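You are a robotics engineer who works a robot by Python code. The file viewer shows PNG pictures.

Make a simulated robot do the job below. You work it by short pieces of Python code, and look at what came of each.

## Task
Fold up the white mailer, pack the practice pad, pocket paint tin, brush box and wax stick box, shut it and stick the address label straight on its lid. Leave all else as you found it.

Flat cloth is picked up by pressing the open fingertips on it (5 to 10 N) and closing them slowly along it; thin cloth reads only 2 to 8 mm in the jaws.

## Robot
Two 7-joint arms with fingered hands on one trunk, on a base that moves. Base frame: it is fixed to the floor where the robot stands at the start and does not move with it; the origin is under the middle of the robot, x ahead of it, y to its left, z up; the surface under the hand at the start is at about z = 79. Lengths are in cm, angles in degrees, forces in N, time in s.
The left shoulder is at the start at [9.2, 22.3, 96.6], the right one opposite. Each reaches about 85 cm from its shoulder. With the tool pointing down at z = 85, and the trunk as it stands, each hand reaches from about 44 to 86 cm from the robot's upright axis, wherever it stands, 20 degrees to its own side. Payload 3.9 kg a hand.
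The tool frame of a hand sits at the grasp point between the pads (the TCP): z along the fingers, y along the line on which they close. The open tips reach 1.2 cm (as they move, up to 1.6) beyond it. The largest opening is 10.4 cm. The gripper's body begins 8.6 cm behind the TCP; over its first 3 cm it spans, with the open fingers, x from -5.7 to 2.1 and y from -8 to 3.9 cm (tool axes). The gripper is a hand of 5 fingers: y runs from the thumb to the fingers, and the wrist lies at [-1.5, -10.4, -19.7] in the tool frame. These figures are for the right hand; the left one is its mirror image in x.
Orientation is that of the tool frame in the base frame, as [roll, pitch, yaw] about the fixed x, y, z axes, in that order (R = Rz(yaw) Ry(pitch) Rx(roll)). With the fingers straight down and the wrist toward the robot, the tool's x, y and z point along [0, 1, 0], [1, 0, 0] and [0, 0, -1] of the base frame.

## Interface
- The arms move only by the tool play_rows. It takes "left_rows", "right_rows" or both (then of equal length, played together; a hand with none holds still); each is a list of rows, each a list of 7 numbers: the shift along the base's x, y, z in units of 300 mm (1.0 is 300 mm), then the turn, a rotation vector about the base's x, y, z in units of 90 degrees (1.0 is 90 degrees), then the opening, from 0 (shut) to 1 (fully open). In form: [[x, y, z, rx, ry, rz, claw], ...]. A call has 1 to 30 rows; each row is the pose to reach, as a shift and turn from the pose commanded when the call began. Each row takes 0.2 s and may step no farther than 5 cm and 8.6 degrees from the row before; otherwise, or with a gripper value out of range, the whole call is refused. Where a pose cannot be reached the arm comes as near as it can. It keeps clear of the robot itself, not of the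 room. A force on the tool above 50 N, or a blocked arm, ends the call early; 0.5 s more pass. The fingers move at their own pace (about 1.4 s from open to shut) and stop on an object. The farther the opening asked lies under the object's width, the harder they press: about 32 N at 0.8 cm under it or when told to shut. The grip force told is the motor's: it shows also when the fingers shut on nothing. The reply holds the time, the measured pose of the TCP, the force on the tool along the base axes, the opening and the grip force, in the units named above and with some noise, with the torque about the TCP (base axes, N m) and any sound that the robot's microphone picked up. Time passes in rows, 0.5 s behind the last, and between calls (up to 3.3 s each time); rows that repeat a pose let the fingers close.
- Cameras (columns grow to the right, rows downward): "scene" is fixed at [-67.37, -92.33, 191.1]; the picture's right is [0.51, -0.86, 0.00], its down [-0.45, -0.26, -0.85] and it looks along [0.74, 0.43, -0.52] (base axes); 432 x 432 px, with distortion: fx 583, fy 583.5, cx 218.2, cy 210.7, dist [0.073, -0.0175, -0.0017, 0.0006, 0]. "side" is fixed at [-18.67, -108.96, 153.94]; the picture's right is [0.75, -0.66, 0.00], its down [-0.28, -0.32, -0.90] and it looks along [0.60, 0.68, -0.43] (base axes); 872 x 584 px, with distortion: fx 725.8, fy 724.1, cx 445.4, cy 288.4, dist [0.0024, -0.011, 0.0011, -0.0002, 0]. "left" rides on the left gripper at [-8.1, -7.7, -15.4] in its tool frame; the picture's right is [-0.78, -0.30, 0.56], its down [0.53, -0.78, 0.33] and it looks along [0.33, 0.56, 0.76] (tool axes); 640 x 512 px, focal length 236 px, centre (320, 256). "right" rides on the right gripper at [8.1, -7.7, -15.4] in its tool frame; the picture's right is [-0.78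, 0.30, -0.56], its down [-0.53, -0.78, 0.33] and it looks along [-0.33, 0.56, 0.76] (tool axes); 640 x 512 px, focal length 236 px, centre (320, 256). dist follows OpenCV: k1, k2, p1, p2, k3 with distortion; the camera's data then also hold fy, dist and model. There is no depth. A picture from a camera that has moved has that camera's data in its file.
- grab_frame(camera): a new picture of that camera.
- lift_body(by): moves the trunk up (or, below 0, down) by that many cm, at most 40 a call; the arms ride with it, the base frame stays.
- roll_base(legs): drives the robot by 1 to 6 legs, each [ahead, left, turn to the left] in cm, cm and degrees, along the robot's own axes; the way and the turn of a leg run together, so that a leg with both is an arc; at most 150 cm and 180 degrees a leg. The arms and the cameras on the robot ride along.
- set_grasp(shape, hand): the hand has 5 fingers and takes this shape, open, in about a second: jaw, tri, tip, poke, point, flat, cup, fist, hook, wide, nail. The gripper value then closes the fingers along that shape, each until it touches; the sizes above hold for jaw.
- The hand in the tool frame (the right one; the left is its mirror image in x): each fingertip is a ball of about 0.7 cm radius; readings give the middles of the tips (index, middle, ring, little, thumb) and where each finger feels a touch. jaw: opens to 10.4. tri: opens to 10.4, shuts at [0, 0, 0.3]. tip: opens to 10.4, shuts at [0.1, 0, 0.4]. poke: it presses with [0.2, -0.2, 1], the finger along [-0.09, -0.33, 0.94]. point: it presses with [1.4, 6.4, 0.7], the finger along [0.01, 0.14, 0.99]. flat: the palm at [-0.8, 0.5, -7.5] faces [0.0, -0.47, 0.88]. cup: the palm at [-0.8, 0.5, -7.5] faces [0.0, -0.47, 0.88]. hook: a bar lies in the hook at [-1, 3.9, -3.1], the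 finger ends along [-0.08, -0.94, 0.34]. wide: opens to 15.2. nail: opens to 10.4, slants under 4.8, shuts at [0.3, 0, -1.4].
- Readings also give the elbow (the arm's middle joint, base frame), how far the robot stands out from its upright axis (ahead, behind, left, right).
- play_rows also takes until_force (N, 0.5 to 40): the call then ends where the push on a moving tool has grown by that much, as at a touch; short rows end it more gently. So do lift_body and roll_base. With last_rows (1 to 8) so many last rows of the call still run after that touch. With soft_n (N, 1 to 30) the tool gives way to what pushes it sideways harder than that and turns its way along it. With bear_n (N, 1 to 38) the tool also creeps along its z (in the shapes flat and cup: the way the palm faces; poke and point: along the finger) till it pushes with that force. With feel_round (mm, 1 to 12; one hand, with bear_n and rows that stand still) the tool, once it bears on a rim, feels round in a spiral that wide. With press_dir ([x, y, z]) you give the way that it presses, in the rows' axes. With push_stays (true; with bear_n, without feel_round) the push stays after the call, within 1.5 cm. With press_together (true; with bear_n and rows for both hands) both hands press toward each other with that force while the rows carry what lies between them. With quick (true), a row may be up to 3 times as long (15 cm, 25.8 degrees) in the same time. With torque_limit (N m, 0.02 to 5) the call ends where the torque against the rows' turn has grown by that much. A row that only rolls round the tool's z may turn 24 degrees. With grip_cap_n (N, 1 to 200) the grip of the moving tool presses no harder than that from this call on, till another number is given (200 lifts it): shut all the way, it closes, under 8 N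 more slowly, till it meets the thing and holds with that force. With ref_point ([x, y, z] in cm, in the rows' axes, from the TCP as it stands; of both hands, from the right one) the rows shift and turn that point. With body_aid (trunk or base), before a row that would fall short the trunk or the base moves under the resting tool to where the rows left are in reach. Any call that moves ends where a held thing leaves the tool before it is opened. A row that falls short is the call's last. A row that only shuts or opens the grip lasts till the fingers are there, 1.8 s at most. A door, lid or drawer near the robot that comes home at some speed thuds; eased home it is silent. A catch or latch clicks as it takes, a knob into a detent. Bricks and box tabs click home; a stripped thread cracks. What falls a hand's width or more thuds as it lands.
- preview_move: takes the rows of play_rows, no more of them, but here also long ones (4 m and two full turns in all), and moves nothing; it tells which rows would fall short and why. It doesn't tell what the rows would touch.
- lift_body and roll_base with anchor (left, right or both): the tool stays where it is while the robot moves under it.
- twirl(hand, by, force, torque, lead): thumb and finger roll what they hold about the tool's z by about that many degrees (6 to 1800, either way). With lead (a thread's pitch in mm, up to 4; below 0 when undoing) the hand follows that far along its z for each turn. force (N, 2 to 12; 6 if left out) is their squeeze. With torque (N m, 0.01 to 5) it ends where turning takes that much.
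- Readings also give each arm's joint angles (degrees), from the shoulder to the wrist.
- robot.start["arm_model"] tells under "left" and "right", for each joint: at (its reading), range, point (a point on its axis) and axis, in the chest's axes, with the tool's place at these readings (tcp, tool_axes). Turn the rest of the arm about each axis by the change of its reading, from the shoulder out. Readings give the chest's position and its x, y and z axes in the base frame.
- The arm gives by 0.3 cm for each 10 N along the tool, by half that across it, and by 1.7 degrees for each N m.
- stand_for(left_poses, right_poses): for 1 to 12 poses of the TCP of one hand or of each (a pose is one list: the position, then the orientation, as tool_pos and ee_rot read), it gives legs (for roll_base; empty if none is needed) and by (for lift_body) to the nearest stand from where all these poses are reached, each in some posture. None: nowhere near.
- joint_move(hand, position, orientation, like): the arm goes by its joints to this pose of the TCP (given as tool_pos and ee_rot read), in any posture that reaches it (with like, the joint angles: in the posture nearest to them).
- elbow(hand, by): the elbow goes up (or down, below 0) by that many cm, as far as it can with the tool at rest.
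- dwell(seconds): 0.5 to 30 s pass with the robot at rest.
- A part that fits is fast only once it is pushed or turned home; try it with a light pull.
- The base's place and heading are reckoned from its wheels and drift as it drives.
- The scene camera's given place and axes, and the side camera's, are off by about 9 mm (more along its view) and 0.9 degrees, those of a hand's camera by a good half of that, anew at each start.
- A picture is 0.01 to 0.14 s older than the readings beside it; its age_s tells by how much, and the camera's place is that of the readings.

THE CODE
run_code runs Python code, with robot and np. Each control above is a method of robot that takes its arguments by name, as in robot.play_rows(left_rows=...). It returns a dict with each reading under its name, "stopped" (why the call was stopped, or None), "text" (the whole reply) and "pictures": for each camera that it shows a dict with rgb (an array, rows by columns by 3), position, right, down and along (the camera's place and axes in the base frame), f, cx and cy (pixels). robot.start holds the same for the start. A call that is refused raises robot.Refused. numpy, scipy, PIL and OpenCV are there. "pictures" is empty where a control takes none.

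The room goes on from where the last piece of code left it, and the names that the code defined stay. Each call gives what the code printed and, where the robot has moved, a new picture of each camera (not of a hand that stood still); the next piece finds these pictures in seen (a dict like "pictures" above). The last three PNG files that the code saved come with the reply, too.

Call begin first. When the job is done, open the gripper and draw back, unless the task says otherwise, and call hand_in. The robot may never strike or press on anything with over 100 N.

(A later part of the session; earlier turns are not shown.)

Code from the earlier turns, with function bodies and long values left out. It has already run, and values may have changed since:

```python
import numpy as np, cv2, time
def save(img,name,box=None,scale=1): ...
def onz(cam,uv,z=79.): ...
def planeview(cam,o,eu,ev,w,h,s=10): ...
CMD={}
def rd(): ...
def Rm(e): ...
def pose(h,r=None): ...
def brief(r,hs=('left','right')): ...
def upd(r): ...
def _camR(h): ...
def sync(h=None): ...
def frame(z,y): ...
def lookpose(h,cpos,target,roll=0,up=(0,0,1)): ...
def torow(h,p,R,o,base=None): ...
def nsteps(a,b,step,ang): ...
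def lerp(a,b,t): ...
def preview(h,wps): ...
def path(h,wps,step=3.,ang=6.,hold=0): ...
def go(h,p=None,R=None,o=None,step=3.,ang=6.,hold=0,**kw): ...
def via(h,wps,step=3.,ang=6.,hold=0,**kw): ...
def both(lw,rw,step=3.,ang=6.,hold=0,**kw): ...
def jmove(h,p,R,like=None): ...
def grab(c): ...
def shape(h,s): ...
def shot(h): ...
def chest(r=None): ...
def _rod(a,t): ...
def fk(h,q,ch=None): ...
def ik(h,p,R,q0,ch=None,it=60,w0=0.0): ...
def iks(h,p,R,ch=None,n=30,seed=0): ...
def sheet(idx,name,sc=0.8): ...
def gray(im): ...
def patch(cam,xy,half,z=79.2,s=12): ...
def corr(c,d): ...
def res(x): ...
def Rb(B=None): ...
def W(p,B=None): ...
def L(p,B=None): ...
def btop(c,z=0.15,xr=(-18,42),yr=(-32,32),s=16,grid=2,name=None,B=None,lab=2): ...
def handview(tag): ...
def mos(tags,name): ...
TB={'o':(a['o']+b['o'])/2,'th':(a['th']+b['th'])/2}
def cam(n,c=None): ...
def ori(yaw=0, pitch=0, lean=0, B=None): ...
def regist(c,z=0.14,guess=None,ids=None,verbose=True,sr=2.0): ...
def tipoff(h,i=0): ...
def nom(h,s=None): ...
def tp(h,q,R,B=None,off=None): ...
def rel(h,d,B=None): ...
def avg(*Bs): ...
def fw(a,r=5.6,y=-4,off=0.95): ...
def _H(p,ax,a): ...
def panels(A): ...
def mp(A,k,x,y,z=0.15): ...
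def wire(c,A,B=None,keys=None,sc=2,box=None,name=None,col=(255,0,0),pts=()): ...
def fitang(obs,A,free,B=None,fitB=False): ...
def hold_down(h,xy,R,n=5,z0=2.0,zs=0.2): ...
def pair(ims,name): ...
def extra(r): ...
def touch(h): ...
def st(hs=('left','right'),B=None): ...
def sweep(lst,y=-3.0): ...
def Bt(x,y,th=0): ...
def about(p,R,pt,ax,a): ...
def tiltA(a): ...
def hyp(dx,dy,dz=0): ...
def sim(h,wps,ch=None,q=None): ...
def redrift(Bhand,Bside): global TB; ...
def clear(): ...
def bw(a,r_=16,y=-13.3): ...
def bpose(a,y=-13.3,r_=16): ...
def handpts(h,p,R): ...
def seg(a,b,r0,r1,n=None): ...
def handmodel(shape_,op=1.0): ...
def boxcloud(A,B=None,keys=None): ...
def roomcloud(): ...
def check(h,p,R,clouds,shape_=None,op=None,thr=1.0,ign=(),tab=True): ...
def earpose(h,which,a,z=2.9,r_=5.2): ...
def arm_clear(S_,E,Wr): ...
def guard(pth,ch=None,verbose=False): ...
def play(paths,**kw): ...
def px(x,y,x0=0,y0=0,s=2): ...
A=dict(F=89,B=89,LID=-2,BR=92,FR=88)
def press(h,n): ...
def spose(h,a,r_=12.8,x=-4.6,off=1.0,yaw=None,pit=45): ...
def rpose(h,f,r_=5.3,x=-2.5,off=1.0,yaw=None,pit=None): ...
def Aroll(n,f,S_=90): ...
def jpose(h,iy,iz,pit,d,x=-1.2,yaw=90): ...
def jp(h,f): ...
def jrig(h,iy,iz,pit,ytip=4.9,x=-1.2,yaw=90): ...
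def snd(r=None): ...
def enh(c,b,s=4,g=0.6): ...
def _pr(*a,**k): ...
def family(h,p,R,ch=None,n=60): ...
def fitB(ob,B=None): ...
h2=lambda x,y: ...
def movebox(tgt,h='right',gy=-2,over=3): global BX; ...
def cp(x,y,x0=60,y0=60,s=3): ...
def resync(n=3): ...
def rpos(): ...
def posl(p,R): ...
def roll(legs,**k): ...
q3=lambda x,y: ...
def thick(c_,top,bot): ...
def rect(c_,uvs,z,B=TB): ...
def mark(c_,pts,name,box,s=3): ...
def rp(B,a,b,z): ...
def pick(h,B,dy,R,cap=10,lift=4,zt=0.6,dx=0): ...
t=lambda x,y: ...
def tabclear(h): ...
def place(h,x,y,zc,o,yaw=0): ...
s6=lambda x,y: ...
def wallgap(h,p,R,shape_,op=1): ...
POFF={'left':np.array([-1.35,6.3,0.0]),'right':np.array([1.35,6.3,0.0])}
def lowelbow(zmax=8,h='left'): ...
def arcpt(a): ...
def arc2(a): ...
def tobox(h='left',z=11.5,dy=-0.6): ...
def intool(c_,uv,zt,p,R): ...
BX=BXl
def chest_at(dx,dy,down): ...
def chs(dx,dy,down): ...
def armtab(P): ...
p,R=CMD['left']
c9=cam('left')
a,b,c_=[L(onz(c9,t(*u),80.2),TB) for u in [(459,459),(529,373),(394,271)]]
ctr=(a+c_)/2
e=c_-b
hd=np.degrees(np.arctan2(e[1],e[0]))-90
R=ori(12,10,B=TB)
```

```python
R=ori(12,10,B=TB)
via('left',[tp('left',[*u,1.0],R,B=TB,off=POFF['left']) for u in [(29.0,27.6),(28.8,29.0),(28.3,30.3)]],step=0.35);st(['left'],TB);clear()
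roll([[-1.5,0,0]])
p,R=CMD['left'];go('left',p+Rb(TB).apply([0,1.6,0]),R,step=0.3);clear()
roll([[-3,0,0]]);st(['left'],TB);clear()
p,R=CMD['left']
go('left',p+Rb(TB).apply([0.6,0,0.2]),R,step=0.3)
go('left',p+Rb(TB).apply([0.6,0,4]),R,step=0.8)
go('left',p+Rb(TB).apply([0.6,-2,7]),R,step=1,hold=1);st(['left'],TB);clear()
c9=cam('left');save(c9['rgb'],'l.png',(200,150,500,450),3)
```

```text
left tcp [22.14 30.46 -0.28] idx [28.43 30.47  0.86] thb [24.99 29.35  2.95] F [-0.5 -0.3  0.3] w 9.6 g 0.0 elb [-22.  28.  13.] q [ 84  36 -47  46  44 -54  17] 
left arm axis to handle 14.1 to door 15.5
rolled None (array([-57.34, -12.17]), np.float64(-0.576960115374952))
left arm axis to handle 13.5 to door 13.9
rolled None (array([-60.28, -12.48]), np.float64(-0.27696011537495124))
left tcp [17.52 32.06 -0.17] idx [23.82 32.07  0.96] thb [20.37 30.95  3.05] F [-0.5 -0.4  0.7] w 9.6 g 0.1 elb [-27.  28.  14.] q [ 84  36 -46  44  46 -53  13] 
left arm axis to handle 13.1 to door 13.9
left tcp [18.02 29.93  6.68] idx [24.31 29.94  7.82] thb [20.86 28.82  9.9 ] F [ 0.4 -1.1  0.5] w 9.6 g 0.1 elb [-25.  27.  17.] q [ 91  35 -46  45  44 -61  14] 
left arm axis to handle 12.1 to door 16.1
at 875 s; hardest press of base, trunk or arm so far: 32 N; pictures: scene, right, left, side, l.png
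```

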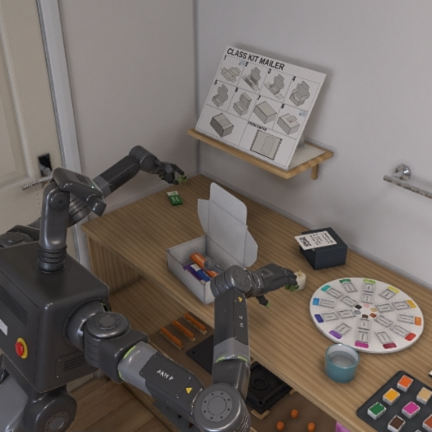

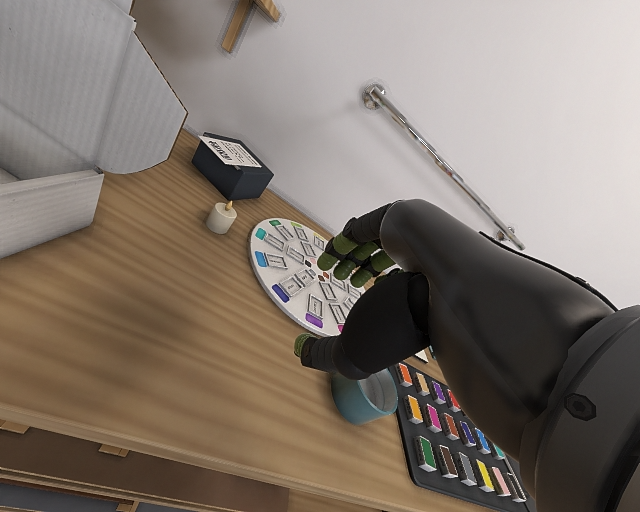

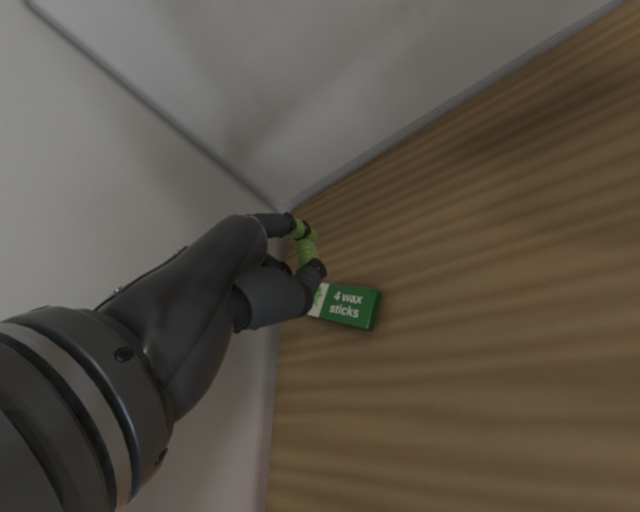

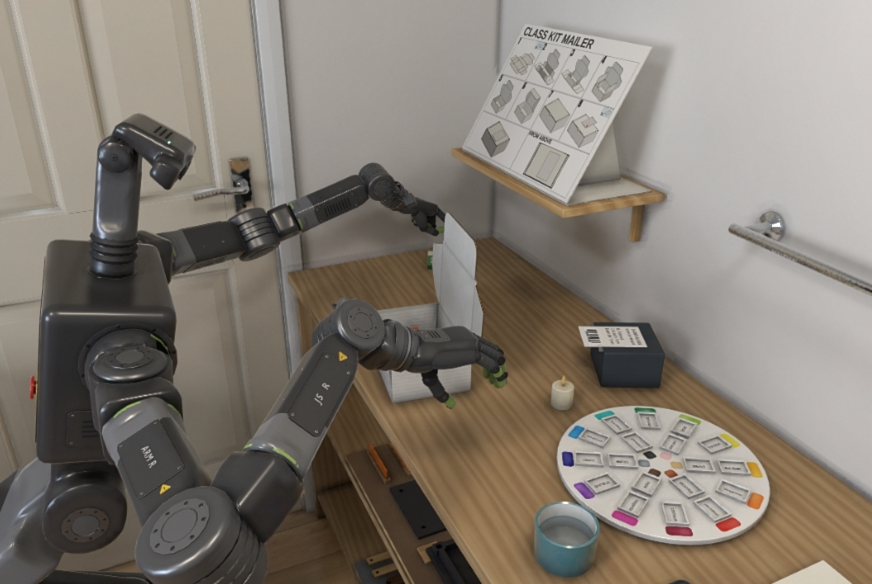

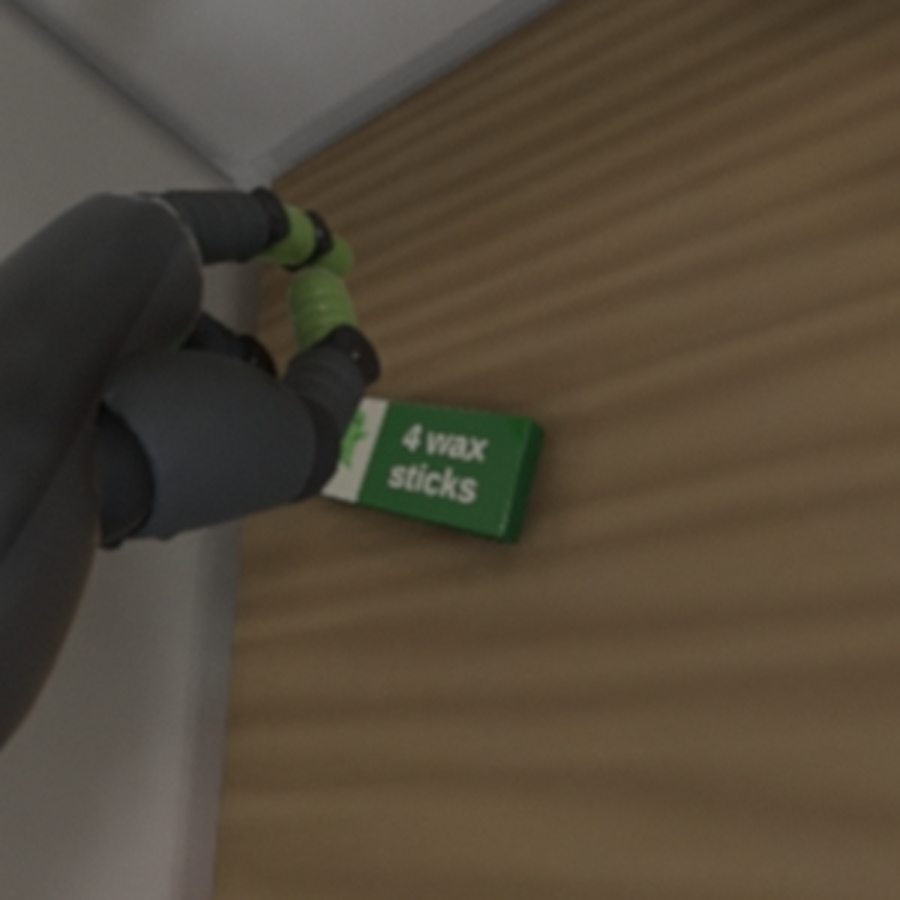

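```python
a,b,c_=[L(onz(c9,t(*u),80.2),TB) for u in [(504,537),(531,419),(357,501)]]
e=c_-a;e/=np.linalg.norm(e);hd=np.degrees(np.arctan2(e[1],e[0]))-90
ctr=(a+b)/2+e*4.5
print(a,b,c_,ctr,np.linalg.norm(a-b),hd)
WX=Bt(ctr[0],ctr[1],hd)
for dx in (4,6,8):
  for yw in (0,10):
    R=ori(yw,2,B=WX);q=rd()['left_joint angles']
    for z in (6,1.2):
        q,e_,P=ik('left',W([0,-0.6,z],WX),R,q,hyp(dx,0));print(dx,yw,z,q.round(0),round(e_,2),L(P[3],TB).round(0),L(P[5],TB).round(0),armtab(P))
print(wallgap('left',W([0,-0.6,1.2],WX),ori(5,2,B=WX),'jaw',0.7))
```

```text
[16.74 28.39  1.2 ] [20.3  26.86  1.2 ] [19.33 33.96  1.2 ] [20.41 31.71  1.2 ] 3.8651517525427854 -24.859603326379144
4 0 6 [101.  29. -40.  14.  69. -68. -48.] 2.84 [-18.  22.  25.] [ 9. 35. 26.] (np.float64(25.2), np.float64(7.1))
4 0 1.2 [ 97.  29. -40.  13.  71. -64. -50.] 2.56 [-18.  22.  23.] [ 9. 35. 21.] (np.float64(21.3), np.float64(6.9))
4 10 6 [104.  26. -41.   7.  65. -64. -40.] 0.58 [-19.  23.  23.] [ 9. 35. 25.] (np.float64(23.6), np.float64(6.9))
4 10 1.2 [ 99.  26. -40.   7.  67. -60. -42.] 0.51 [-19.  23.  21.] [ 9. 35. 20.] (np.float64(20.4), np.float64(6.9))
6 0 6 [104.  28. -41.   7.  70. -70. -51.] 0.39 [-17.  24.  23.] [10. 37. 25.] (np.float64(23.5), np.float64(5.1))
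6 0 1.2 [ 99.  28. -39.   7.  72. -66. -54.] 0.32 [-17.  24.  21.] [10. 37. 20.] (np.float64(20.5), np.float64(5.0))
6 10 6 [ 96.  34. -42.  28.  66. -69. -30.] 0.03 [-19.  27.  20.] [10. 35. 25.] (np.float64(19.8), np.float64(6.5))
6 10 1.2 [ 91.  34. -41.  29.  67. -65. -31.] 0.02 [-19.  27.  17.] [10. 35. 21.] (np.float64(17.3), np.float64(6.5))
8 0 6 [ 95.  36. -40.  30.  72. -74. -40.] 0.02 [-18.  28.  19.] [11. 37. 25.] (np.float64(19.2), np.float64(4.8))
8 0 1.2 [ 90.  37. -40.  31.  73. -70. -41.] 0.02 [-18.  28.  17.] [11. 37. 21.] (np.float64(16.7), np.float64(4.8))
8 10 6 [ 91.  40. -41.  42.  67. -72. -23.] 0.02 [-19.  30.  17.] [10. 35. 25.] (np.float64(17.7), np.float64(6.5))
8 10 1.2 [ 85.  40. -41.  42.  68. -67. -24.] 0.01 [-19.  30.  15.] [10. 35. 21.] (np.float64(15.5), np.float64(6.5))
{'itip': (np.float64(29.8), np.float64(0.3)), 'idx': (np.float64(30.5), np.float64(1.8)), 'oth': (np.float64(35.6), np.float64(0.3)), 'thb': (np.float64(33.5), np.float64(1.8)), 'ttip': (np.float64(33.4), np.float64(0.1)), 'palm': (np.float64(37.4), np.float64(8.5)), 'wrist': (np.float64(41.0), np.float64(11.9)), 'cam': (np.float64(35.1), np.float64(14.5))}
at 875 s; hardest press of base, trunk or arm so far: 32 N; pictures: none, as the robot has not moved
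```

```python
R=ori(24,10,B=TB)
via('left',[tp('left',[21.3,32.5,4.5],R,B=TB,off=POFF['left'])],step=1);st(['left'],TB);clear()
roll([[3.6,0,0]])
print(wallgap('left',*tp('left',[25.0,33.5,1.0],R,B=TB,off=POFF['left']),'point'))
via('left',[tp('left',[25.0,33.5,3],R,B=TB,off=POFF['left'])],step=0.7)
via('left',[tp('left',[25.0,33.5,1.0],R,B=TB,off=POFF['left'])],step=0.2,until_force=1.5);st(['left'],TB);clear()
if not rd()['stopped']:
    p,R=CMD['left'];go('left',p+Rb(TB).apply([-0.8,0.7,0]),R,step=0.3)
    roll([[-3.6,0,0]]);st(['left'],TB);clear()
    p,R=CMD['left']
    go('left',p+Rb(TB).apply([0.6,0,0.2]),R,step=0.3)
    go('left',p+Rb(TB).apply([0.6,0,4]),R,step=0.8)
    go('left',p+Rb(TB).apply([0.6,-1,7]),R,step=1,hold=1);st(['left'],TB);clear()
c9=cam('left');save(c9['rgb'],'l.png',(200,150,500,450),3)
```

```text
left tcp [15.04 31.16  3.54] idx [21.19 32.48  4.68] thb [18.04 30.69  6.77] F [-0.4 -0.2  0.8] w 9.6 g 0.0 elb [-28.  30.  14.] q [ 83  40 -46  59  34 -66  35] 
left arm axis to handle 12.0 to door 14.8
rolled None (array([-56.48, -12.34]), np.float64(-0.3769601153749491))
{'itip': (np.float64(34.2), np.float64(0.3)), 'idx': (np.float64(34.2), np.float64(1.8)), 'oth': (np.float64(38.0), np.float64(1.9)), 'thb': (np.float64(32.3), np.float64(2.4)), 'palm': (np.float64(37.8), np.float64(7.4)), 'wrist': (np.float64(33.6), np.float64(9.5)), 'cam': (np.float64(28.9), np.float64(11.8))}
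left tcp [18.78 32.04 -0.16] idx [24.94 33.35  0.97] thb [21.8  31.56  3.07] F [ 0.5 -0.7  0.5] w 9.6 g 0.1 elb [-24.  30.  12.] q [ 80  40 -46  57  34 -62  34] 
left arm axis to handle 13.3 to door 14.6
rolled None (array([-60.14, -12.42]), np.float64(-0.576960115374952))
left tcp [14.63 32.71 -0.01] idx [20.79 34.01  1.13] thb [17.64 32.23  3.22] F [-0.4 -0.4  1.1] w 9.6 g 0.1 elb [-29.  30.  12.] q [ 79  42 -46  59  34 -62  34] 
left arm axis to handle 12.7 to door 14.1
Traceback (most recent call last):
  File "code157", line 13, in <module>
    go('left',p+Rb(TB).apply([0.6,-1,7]),R,step=1,hold=1);st(['left'],TB);clear()
    ~~^^^^^^^^^^^^^^^^^^^^^^^^^^^^^^^^^^^^^^^^^^^^^^^^^^^
  File "code62", line 22, in play
    if w[0]<GUARD['min']: raise RuntimeError('left arm could come within %.1f of door/handle at row %d'%w)
                          ^^^^^^^^^^^^^^^^^^^^^^^^^^^^^^^^^^^^^^^^^^^^^^^^^^^^^^^^^^^^^^^^^^^^^^^^^^^^^^^^
RuntimeError: left arm could come within 7.5 of door/handle at row 4
at 887 s; hardest press of base, trunk or arm so far: 32 N; pictures: scene, left, side
```

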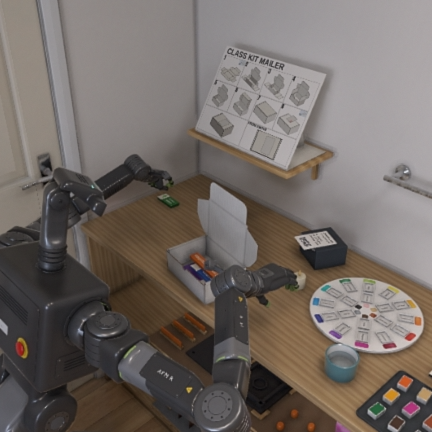

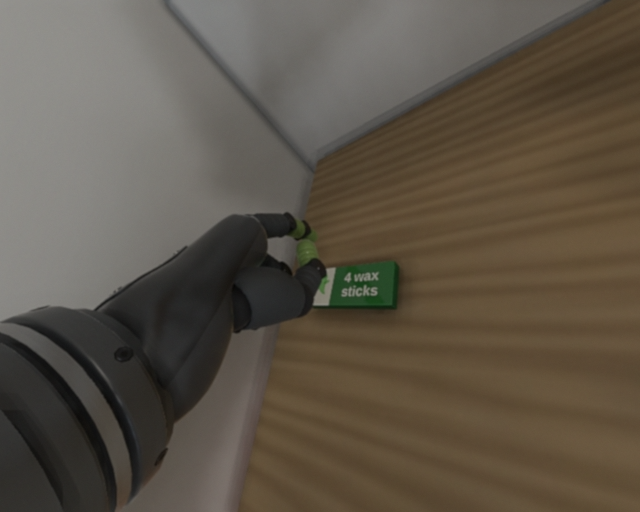

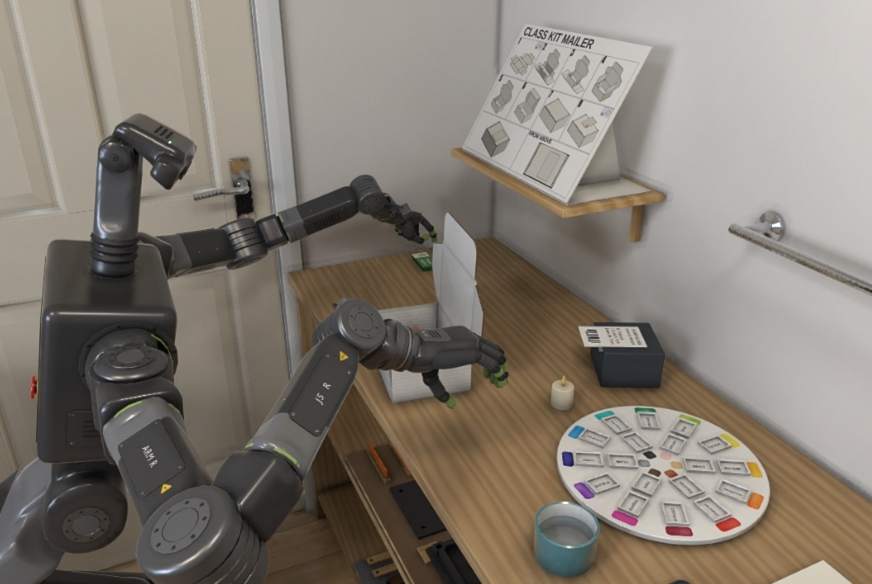

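```python
c9=cam('left');save(c9['rgb'],'l.png',(200,150,500,450),3)
a,b,c_=[L(onz(c9,u,80.2),TB) for u in [(391.5,305),(393.5,261.5),(329,305.5)]]
e=c_-a;e/=np.linalg.norm(e);hd=np.degrees(np.arctan2(e[1],e[0]))-90
ctr=(a+b)/2+e*4.5
print(a,b,c_,ctr,np.linalg.norm(a-b),hd)
WX=Bt(ctr[0],ctr[1],hd)
mark(c9,[rp(WX,4,9,1.2)],'l.png',(200,150,500,450))
st(['left'],TB)
lowelbow(10);st(['left'],TB);clear();tabclear('left')
for dx in (2,4):
  for yw in (0,6):
    R=ori(yw,2,B=WX);q=rd()['left_joint angles']
    for z in (6,1.2):
        q,e_,P=ik('left',W([0,-0.6,z],WX),R,q,hyp(dx,0));print(dx,yw,z,q.round(0),round(e_,2),L(P[3],TB).round(0),L(P[5],TB).round(0),armtab(P))
print(wallgap('left',W([0,-0.6,1.2],WX),ori(5,2,B=WX),'jaw',0.7))
```

```text
[15.17 27.38  1.2 ] [18.96 27.19  1.2 ] [15.58 33.35  1.2 ] [17.37 31.78  1.2 ] 3.798587226383907 -3.9709162144214076
left tcp [15.22 32.7   4.05] idx [21.38 34.01  5.19] thb [18.23 32.22  7.28] F [-0.2 -0.5 -0.1] w 9.6 g 0.1 elb [-27.  30.  14.] q [ 84  40 -45  57  35 -66  32] 
left tcp [15.23 32.72  4.09] idx [21.39 34.02  5.22] thb [18.24 32.23  7.32] F [ 0.7 -0.4 -0.5] w 9.6 g 0.1 elb [-26.  26.  10.] q [ 77  31 -19  56  18 -71  20] 
left arm axis to handle 15.7 to door 16.0
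left arm axis to table 13.8
2 0 6 [ 92.  29. -20.  31.  39. -71. -19.] 0.02 [-22.  25.  18.] [ 6. 33. 25.] (np.float64(18.7), np.float64(8.6))
2 0 1.2 [ 87.  29. -19.  32.  40. -67. -20.] 0.02 [-22.  25.  15.] [ 6. 33. 21.] (np.float64(16.0), np.float64(8.6))
2 6 6 [ 90.  29. -20.  36.  35. -72. -11.] 0.02 [-22.  25.  17.] [ 6. 32. 25.] (np.float64(17.7), np.float64(9.7))
2 6 1.2 [ 85.  29. -19.  37.  36. -68. -11.] 0.01 [-23.  25.  14.] [ 6. 32. 21.] (np.float64(15.2), np.float64(9.7))
4 0 6 [ 86.  32. -19.  44.  40. -76. -15.] 0.02 [-21.  27.  15.] [ 6. 33. 25.] (np.float64(15.8), np.float64(8.6))
4 0 1.2 [ 80.  32. -18.  44.  41. -72. -16.] 0.01 [-22.  27.  12.] [ 6. 33. 21.] (np.float64(13.5), np.float64(8.6))
4 6 6 [ 84.  32. -19.  47.  36. -76.  -7.] 0.0 [-21.  26.  14.] [ 6. 32. 25.] (np.float64(15.2), np.float64(9.7))
4 6 1.2 [ 79.  32. -18.  48.  37. -72.  -7.] 0.01 [-22.  27.  11.] [ 6. 32. 21.] (np.float64(13.0), np.float64(9.7))
{'itip': (np.float64(31.5), np.float64(0.3)), 'idx': (np.float64(31.6), np.float64(1.8)), 'oth': (np.float64(36.7), np.float64(0.3)), 'thb': (np.float64(32.1), np.float64(1.8)), 'ttip': (np.float64(31.9), np.float64(0.1)), 'palm': (np.float64(36.9), np.float64(8.5)), 'wrist': (np.float64(37.2), np.float64(11.9)), 'cam': (np.float64(32.0), np.float64(14.5))}
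at 888 s; hardest press of base, trunk or arm so far: 32 N; pictures: scene, side, l.png
```

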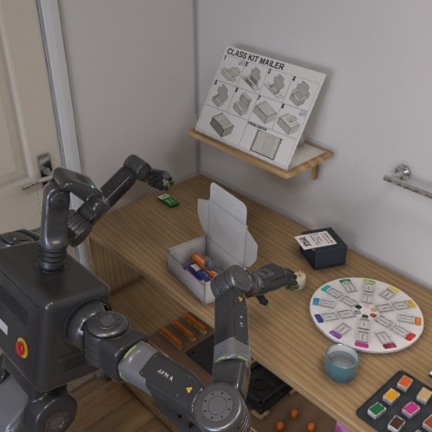

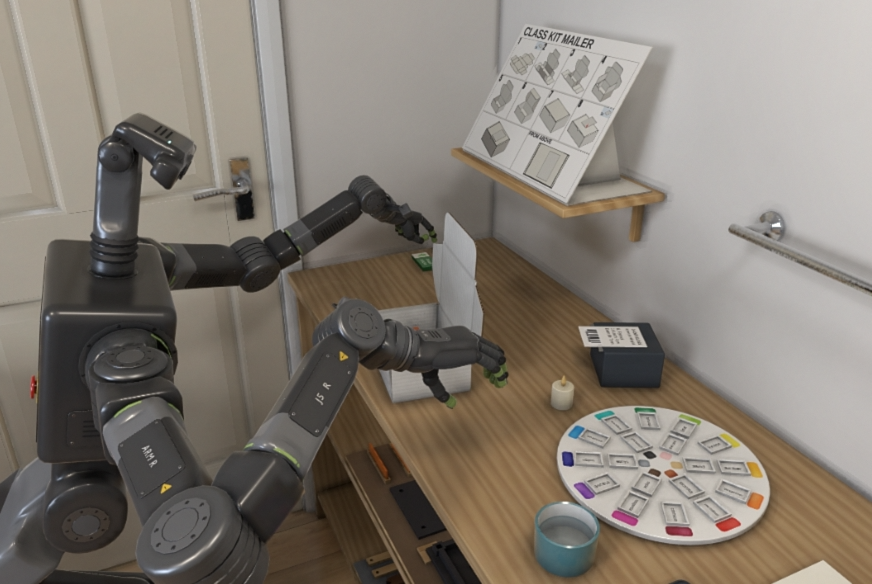

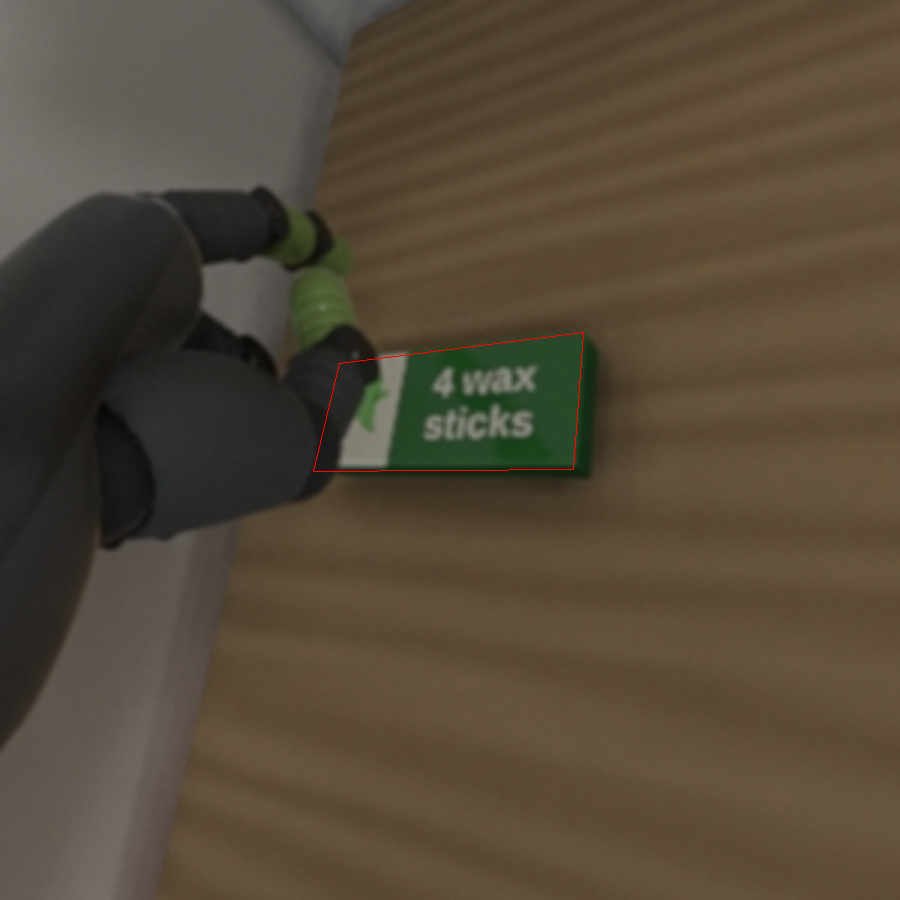

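```python
R=ori(4,1,B=WX)
go('left',W([-3.5,-1.1,6],WX),R,step=1,ang=4);shape('left','jaw');st(['left'],WX);clear()
roll([[3.5,0,0]])
go('left',W([0,-1.1,4],WX),R,o=0.65,step=1,hold=2);st(['left'],WX);clear();tabclear('left')
c=cam('left');mark(c,[rp(WX,4,9,1.2)],'l.png',(200,150,500,450))
pick('left',WX,-1.1,ori(4,0,B=WX),cap=9,lift=5);clear();tabclear('left')
```

```text
left tcp [-3.56 -1.15  6.  ] idx [ 2.39 -1.47  5.87] thb [-8.98 -1.63  5.6 ] F [-0.2  0.5  0.8] w 9.35 g 0.1 elb [-25.  26.  15.] q [ 86  31 -18  45  36 -77 -10] 
left arm axis to handle 13.1 to door 12.0
rolled None (array([-56.57, -12.44]), np.float64(-0.3769601153749491))
left tcp [-0.18 -1.19  3.96] idx [ 3.95 -1.47  3.58] thb [-4.15 -1.4   3.63] F [-0.1  0.2 -0.1] w 6.7 g 0.1 elb [-22.  26.  13.] q [ 83  31 -18  47  36 -76 -10] 
left arm axis to handle 15.2 to door 12.4
left arm axis to table 14.5
left tcp [-0.03 -1.28  1.25] idx [ 4.09 -1.58  0.79] thb [-4.1  -1.64  0.94] F [-0.1 -0.7  1.8] w 6.73 g 0.0 elb [-22.  26.  12.] q [ 81  30 -18  45  36 -74 -10] touch: [-, [0.7, 4.07, 1.2], -, -, -]
STOPPED: stopped in row 8 (left hand): the force on the tool changed by as much as was asked; the commanded pose now li
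left tcp [-0.01 -1.27  1.28] idx [ 2.26 -1.72  0.88] thb [-2.77 -1.48  0.92] F [0.2 0.2 0.7] w 3.26 g 8.5 elb [-22.  26.  12.] q [ 81  30 -17  44  37 -74 -10] touch: [[-0.58, 1.78, 0.41], [1.1, 1.83, 0.37], [2.86, 1.8, 0.14], -, [-0.07, -2.24, 0.35]]
left tcp [ 0.05 -1.16  6.4 ] idx [ 2.33 -1.61  6.  ] thb [-2.71 -1.37  6.04] F [-0.3  0.2 -0.2] w 3.35 g 9.1 elb [-21.  26.  15.] q [ 87  30 -18  43  36 -78 -10] touch: [[-0.66, 1.84, 0.46], [1.06, 1.82, 0.39], [2.68, 1.8, -0.03], -, [-0.06, -2.14, 0.34]]
left arm axis to handle 14.8 to door 12.3
left arm axis to table 16.2
at 902 s; hardest press of base, trunk or arm so far: 32 N; pictures: scene, right, left, side, l.png
```

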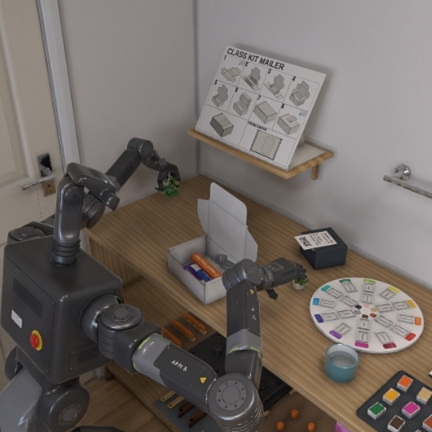

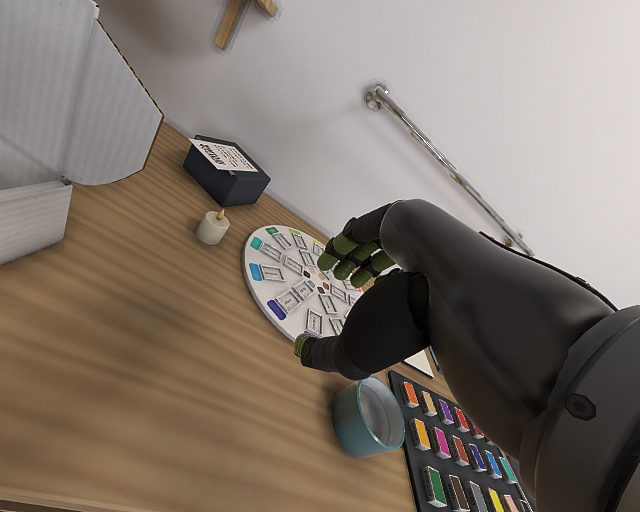

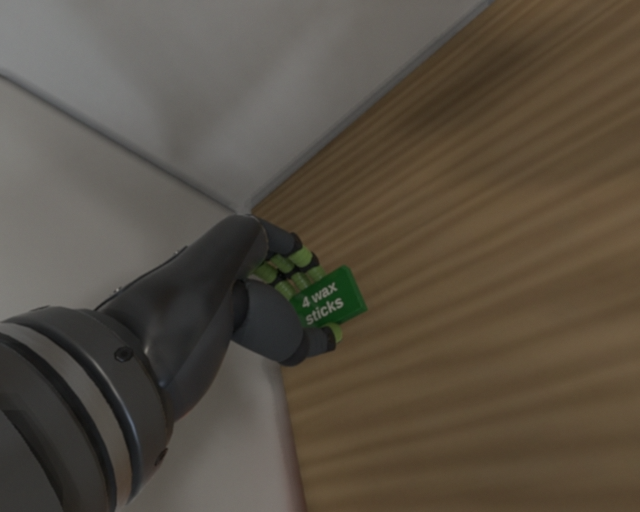

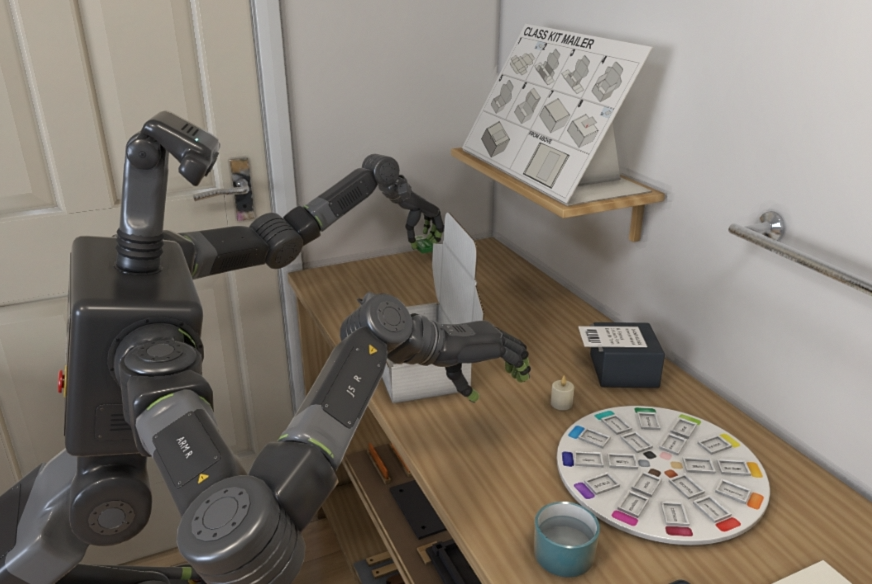

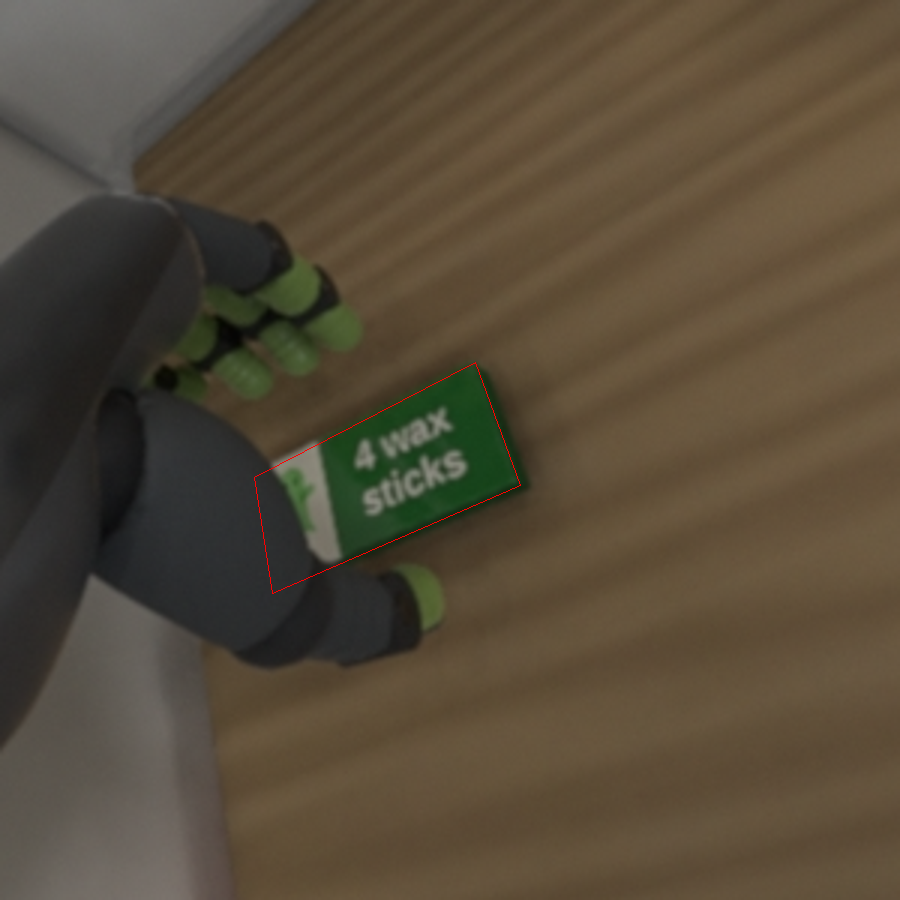

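```python
go('left',W([17,24,9],TB),ori(2,8,B=TB),step=1.5)
roll([[-6,-5,0]]);st(['left','right'],TB);clear()
go('left',W([6,17,11.5],TB),ori(-4,12,B=TB),step=1.5);clear();tabclear('left')
r=robot.lift_body(by=9,anchor='both');upd(r);extra(r);sync();print(r['stopped'],r['trunk travel left (down, up)'])
resync(2)
for w in [(W([-2,22,11.5],BX),ori(0,14)),(W([-1.5,10,11.5],BX),ori(0,12)),(W([-0.5,-1,11.5],BX),ori(0,8))]:
    go('left',*w,step=2);clear();tabclear('left')
st(['left'],BX)
c=cam('left');wire(c,A,BX,name='w.png',sc=2,keys=['F','B','IL','IR','TL','TR','LID'])
```

```text
rolled None (array([-62.52, -17.53]), np.float64(-0.27696011537495124))
left tcp [11.05 18.99  8.87] idx [13.35 18.47  8.79] thb [ 8.36 18.88  8.12] F [ 0.2  0.1 -0.8] w 3.35 g 9.3 elb [-28.  20.  11.] q [ 78  30 -17  66  32 -80   4] touch: [[-0.64, 1.79, 0.37], [1.12, 1.76, 0.42], [2.7, 1.82, -0.03], -, [-0.13, -2.17, 0.27]]
right tcp [-11.78 -51.13  16.84] idx [ -8.61 -50.52  17.86] thb [-14.72 -51.07  15.23] F [ 0.9 -0.7 -0.8] w 5.2 g 0.1 elb [-51. -72.  22.] q [ 98  86 -64 131  57 -63  52] 
left arm axis to handle 19.7 to door 24.1
left arm axis to handle 18.0 to door 21.8
left arm axis to table 16.3
None [-22.5, 16.7]
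left resync [-0.03 -0.04  0.04] [-0. -0.  0.]
right resync [-0.02 -0.01  0.06] [-0.  0.  0.]
left arm axis to handle 20.1 to door 22.5
left arm axis to table 22.9
left arm axis to handle 26.5 to door 28.9
left arm axis to table 21.6
left arm axis to handle 29.9 to door 34.3
left arm axis to table 21.0
left tcp [-0.52 -0.89 11.54] idx [ 1.9  -1.4  11.49] thb [-3.24 -0.99 10.81] F [ 0.8  0.3 -0.4] w 3.34 g 9.5 elb [-32.  10.  13.] q [ 57  12 -41  99  18 -92  36] touch: [[-0.51, 1.72, 0.37], [1.11, 1.78, 0.38], [2.69, 1.77, 0.0], -, [-0.09, -2.19, 0.24]]
at 916 s; hardest press of base, trunk or arm so far: 32 N; pictures: scene, right, left, side, w.png
```

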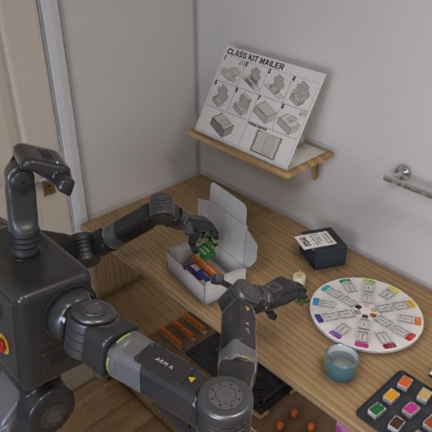

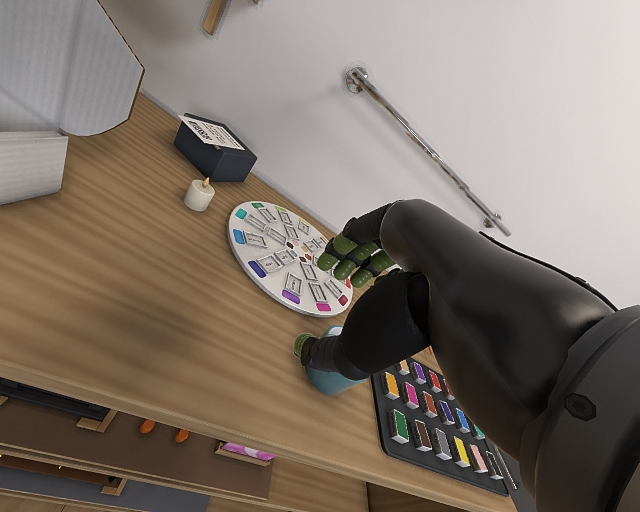

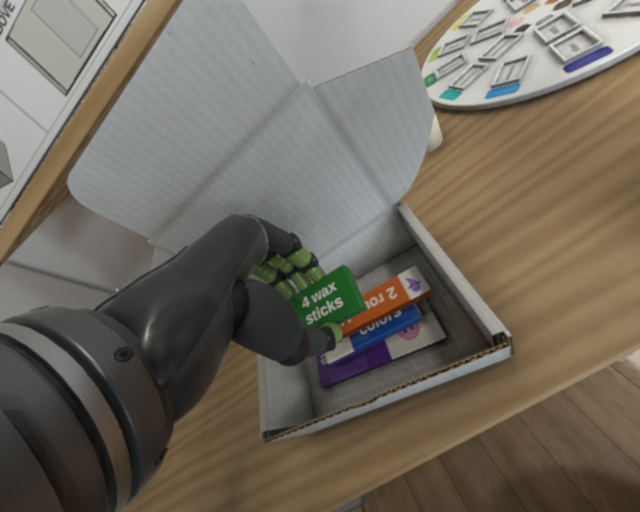

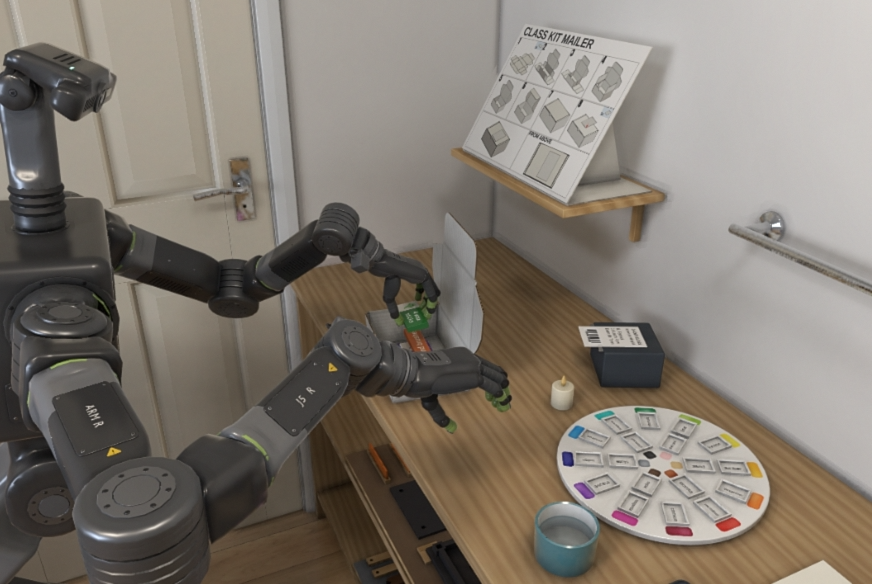

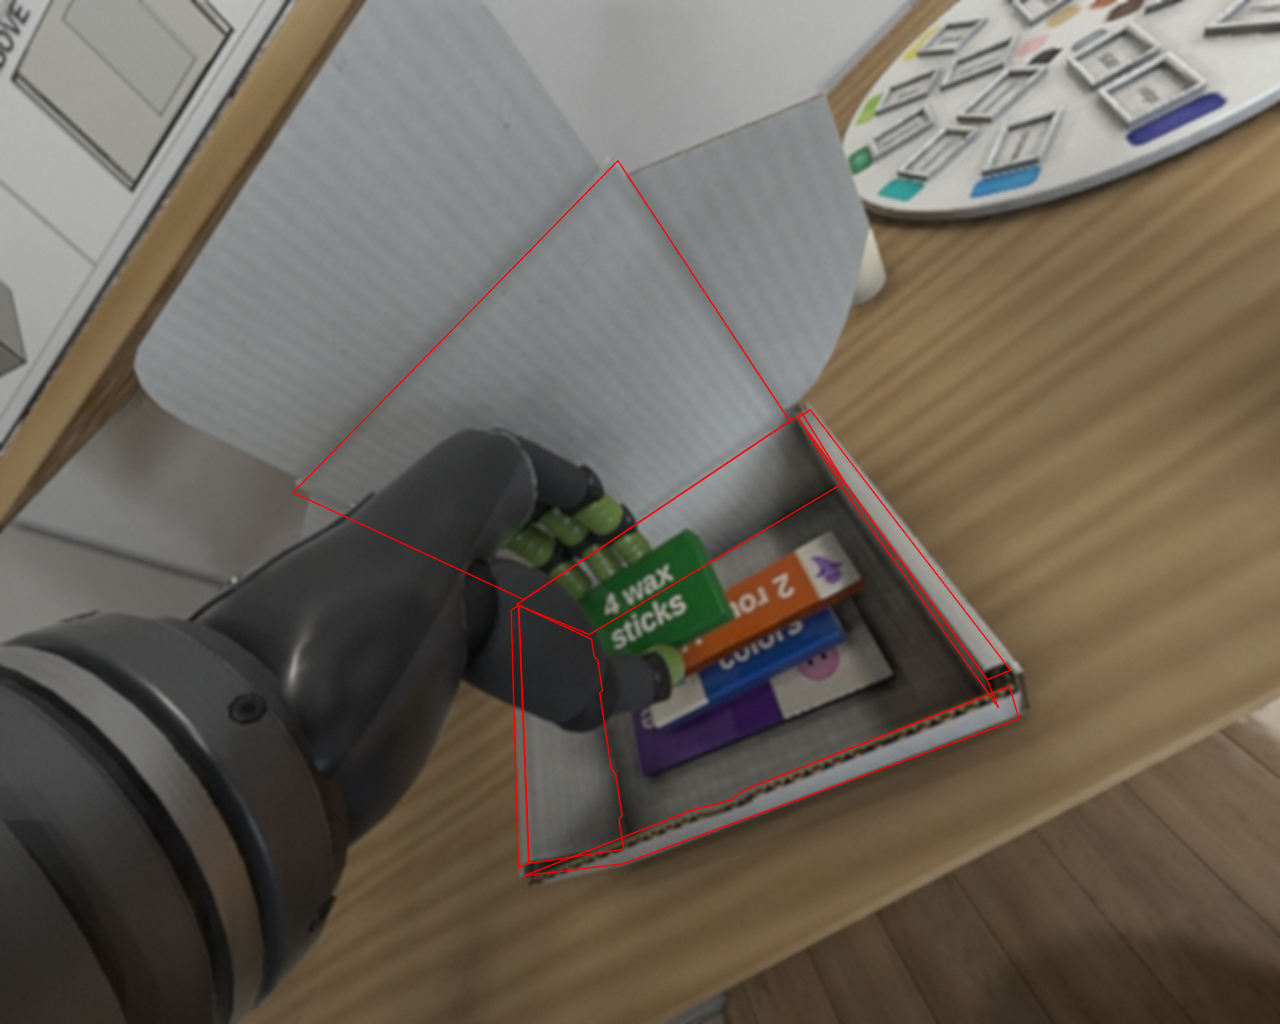

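```python
pts=np.array([L(onz(c,h2(*u),82.9),BX) for u in [(830,532),(861,578),(690,661),(735,582)]]);print(pts)
xb=(pts[0,0]+pts[1,0])/2
p,R=pose('left');print([intool(c,h2(*u),0.1,p,R) for u in [(690,531),(727,620)]])
place('left',xb+0.2,-1.2,5.2,0.5)
c=cam('left');save(c['rgb'],'l.png',(200,150,560,480),3)
```

```text
[[ 2.34 -8.42  3.9 ]
 [-0.57 -8.5   3.9 ]
 [-0.31  1.16  3.9 ]
 [ 2.53 -2.82  3.9 ]]
[array([-3.32,  1.49,  0.1 ]), array([-3.27, -2.48,  0.1 ])]
left arm axis to table 20.1
left tcp [ 1.04 -1.1   5.2 ] idx [ 3.35 -1.76  4.82] thb [-1.76 -1.19  4.86] F [0.  0.2 0.6] w 3.31 g 8.8 elb [-32.   9.  13.] q [ 58  11 -44  86  22 -86  35] touch: [[-0.7, 1.72, 0.44], [1.16, 1.8, 0.41], [2.67, 1.81, 0.0], -, [-0.04, -2.19, 0.31]]
STOPPED: stopped in row 10 (left hand): the force on the tool changed by as much as was asked; the commanded pose now l
left tcp [ 0.98 -1.1   5.22] idx [ 4.27 -1.73  4.83] thb [-2.39 -1.11  4.99] F [-0.1 -0.1  0.3] w 5.1 g 0.1 elb [-32.  10.  13.] q [ 58  11 -44  86  23 -87  35] 
left tcp [-0.44 -1.24 11.89] idx [ 2.86 -1.86 12.07] thb [-3.72 -1.25 11.07] F [ 0.9 -0.2  0.1] w 5.14 g 0.1 elb [-32.  11.  13.] q [ 58  13 -43 100  19 -90  38]
at 925 s; hardest press of base, trunk or arm so far: 32 N; pictures: scene, left, side, l.png
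```

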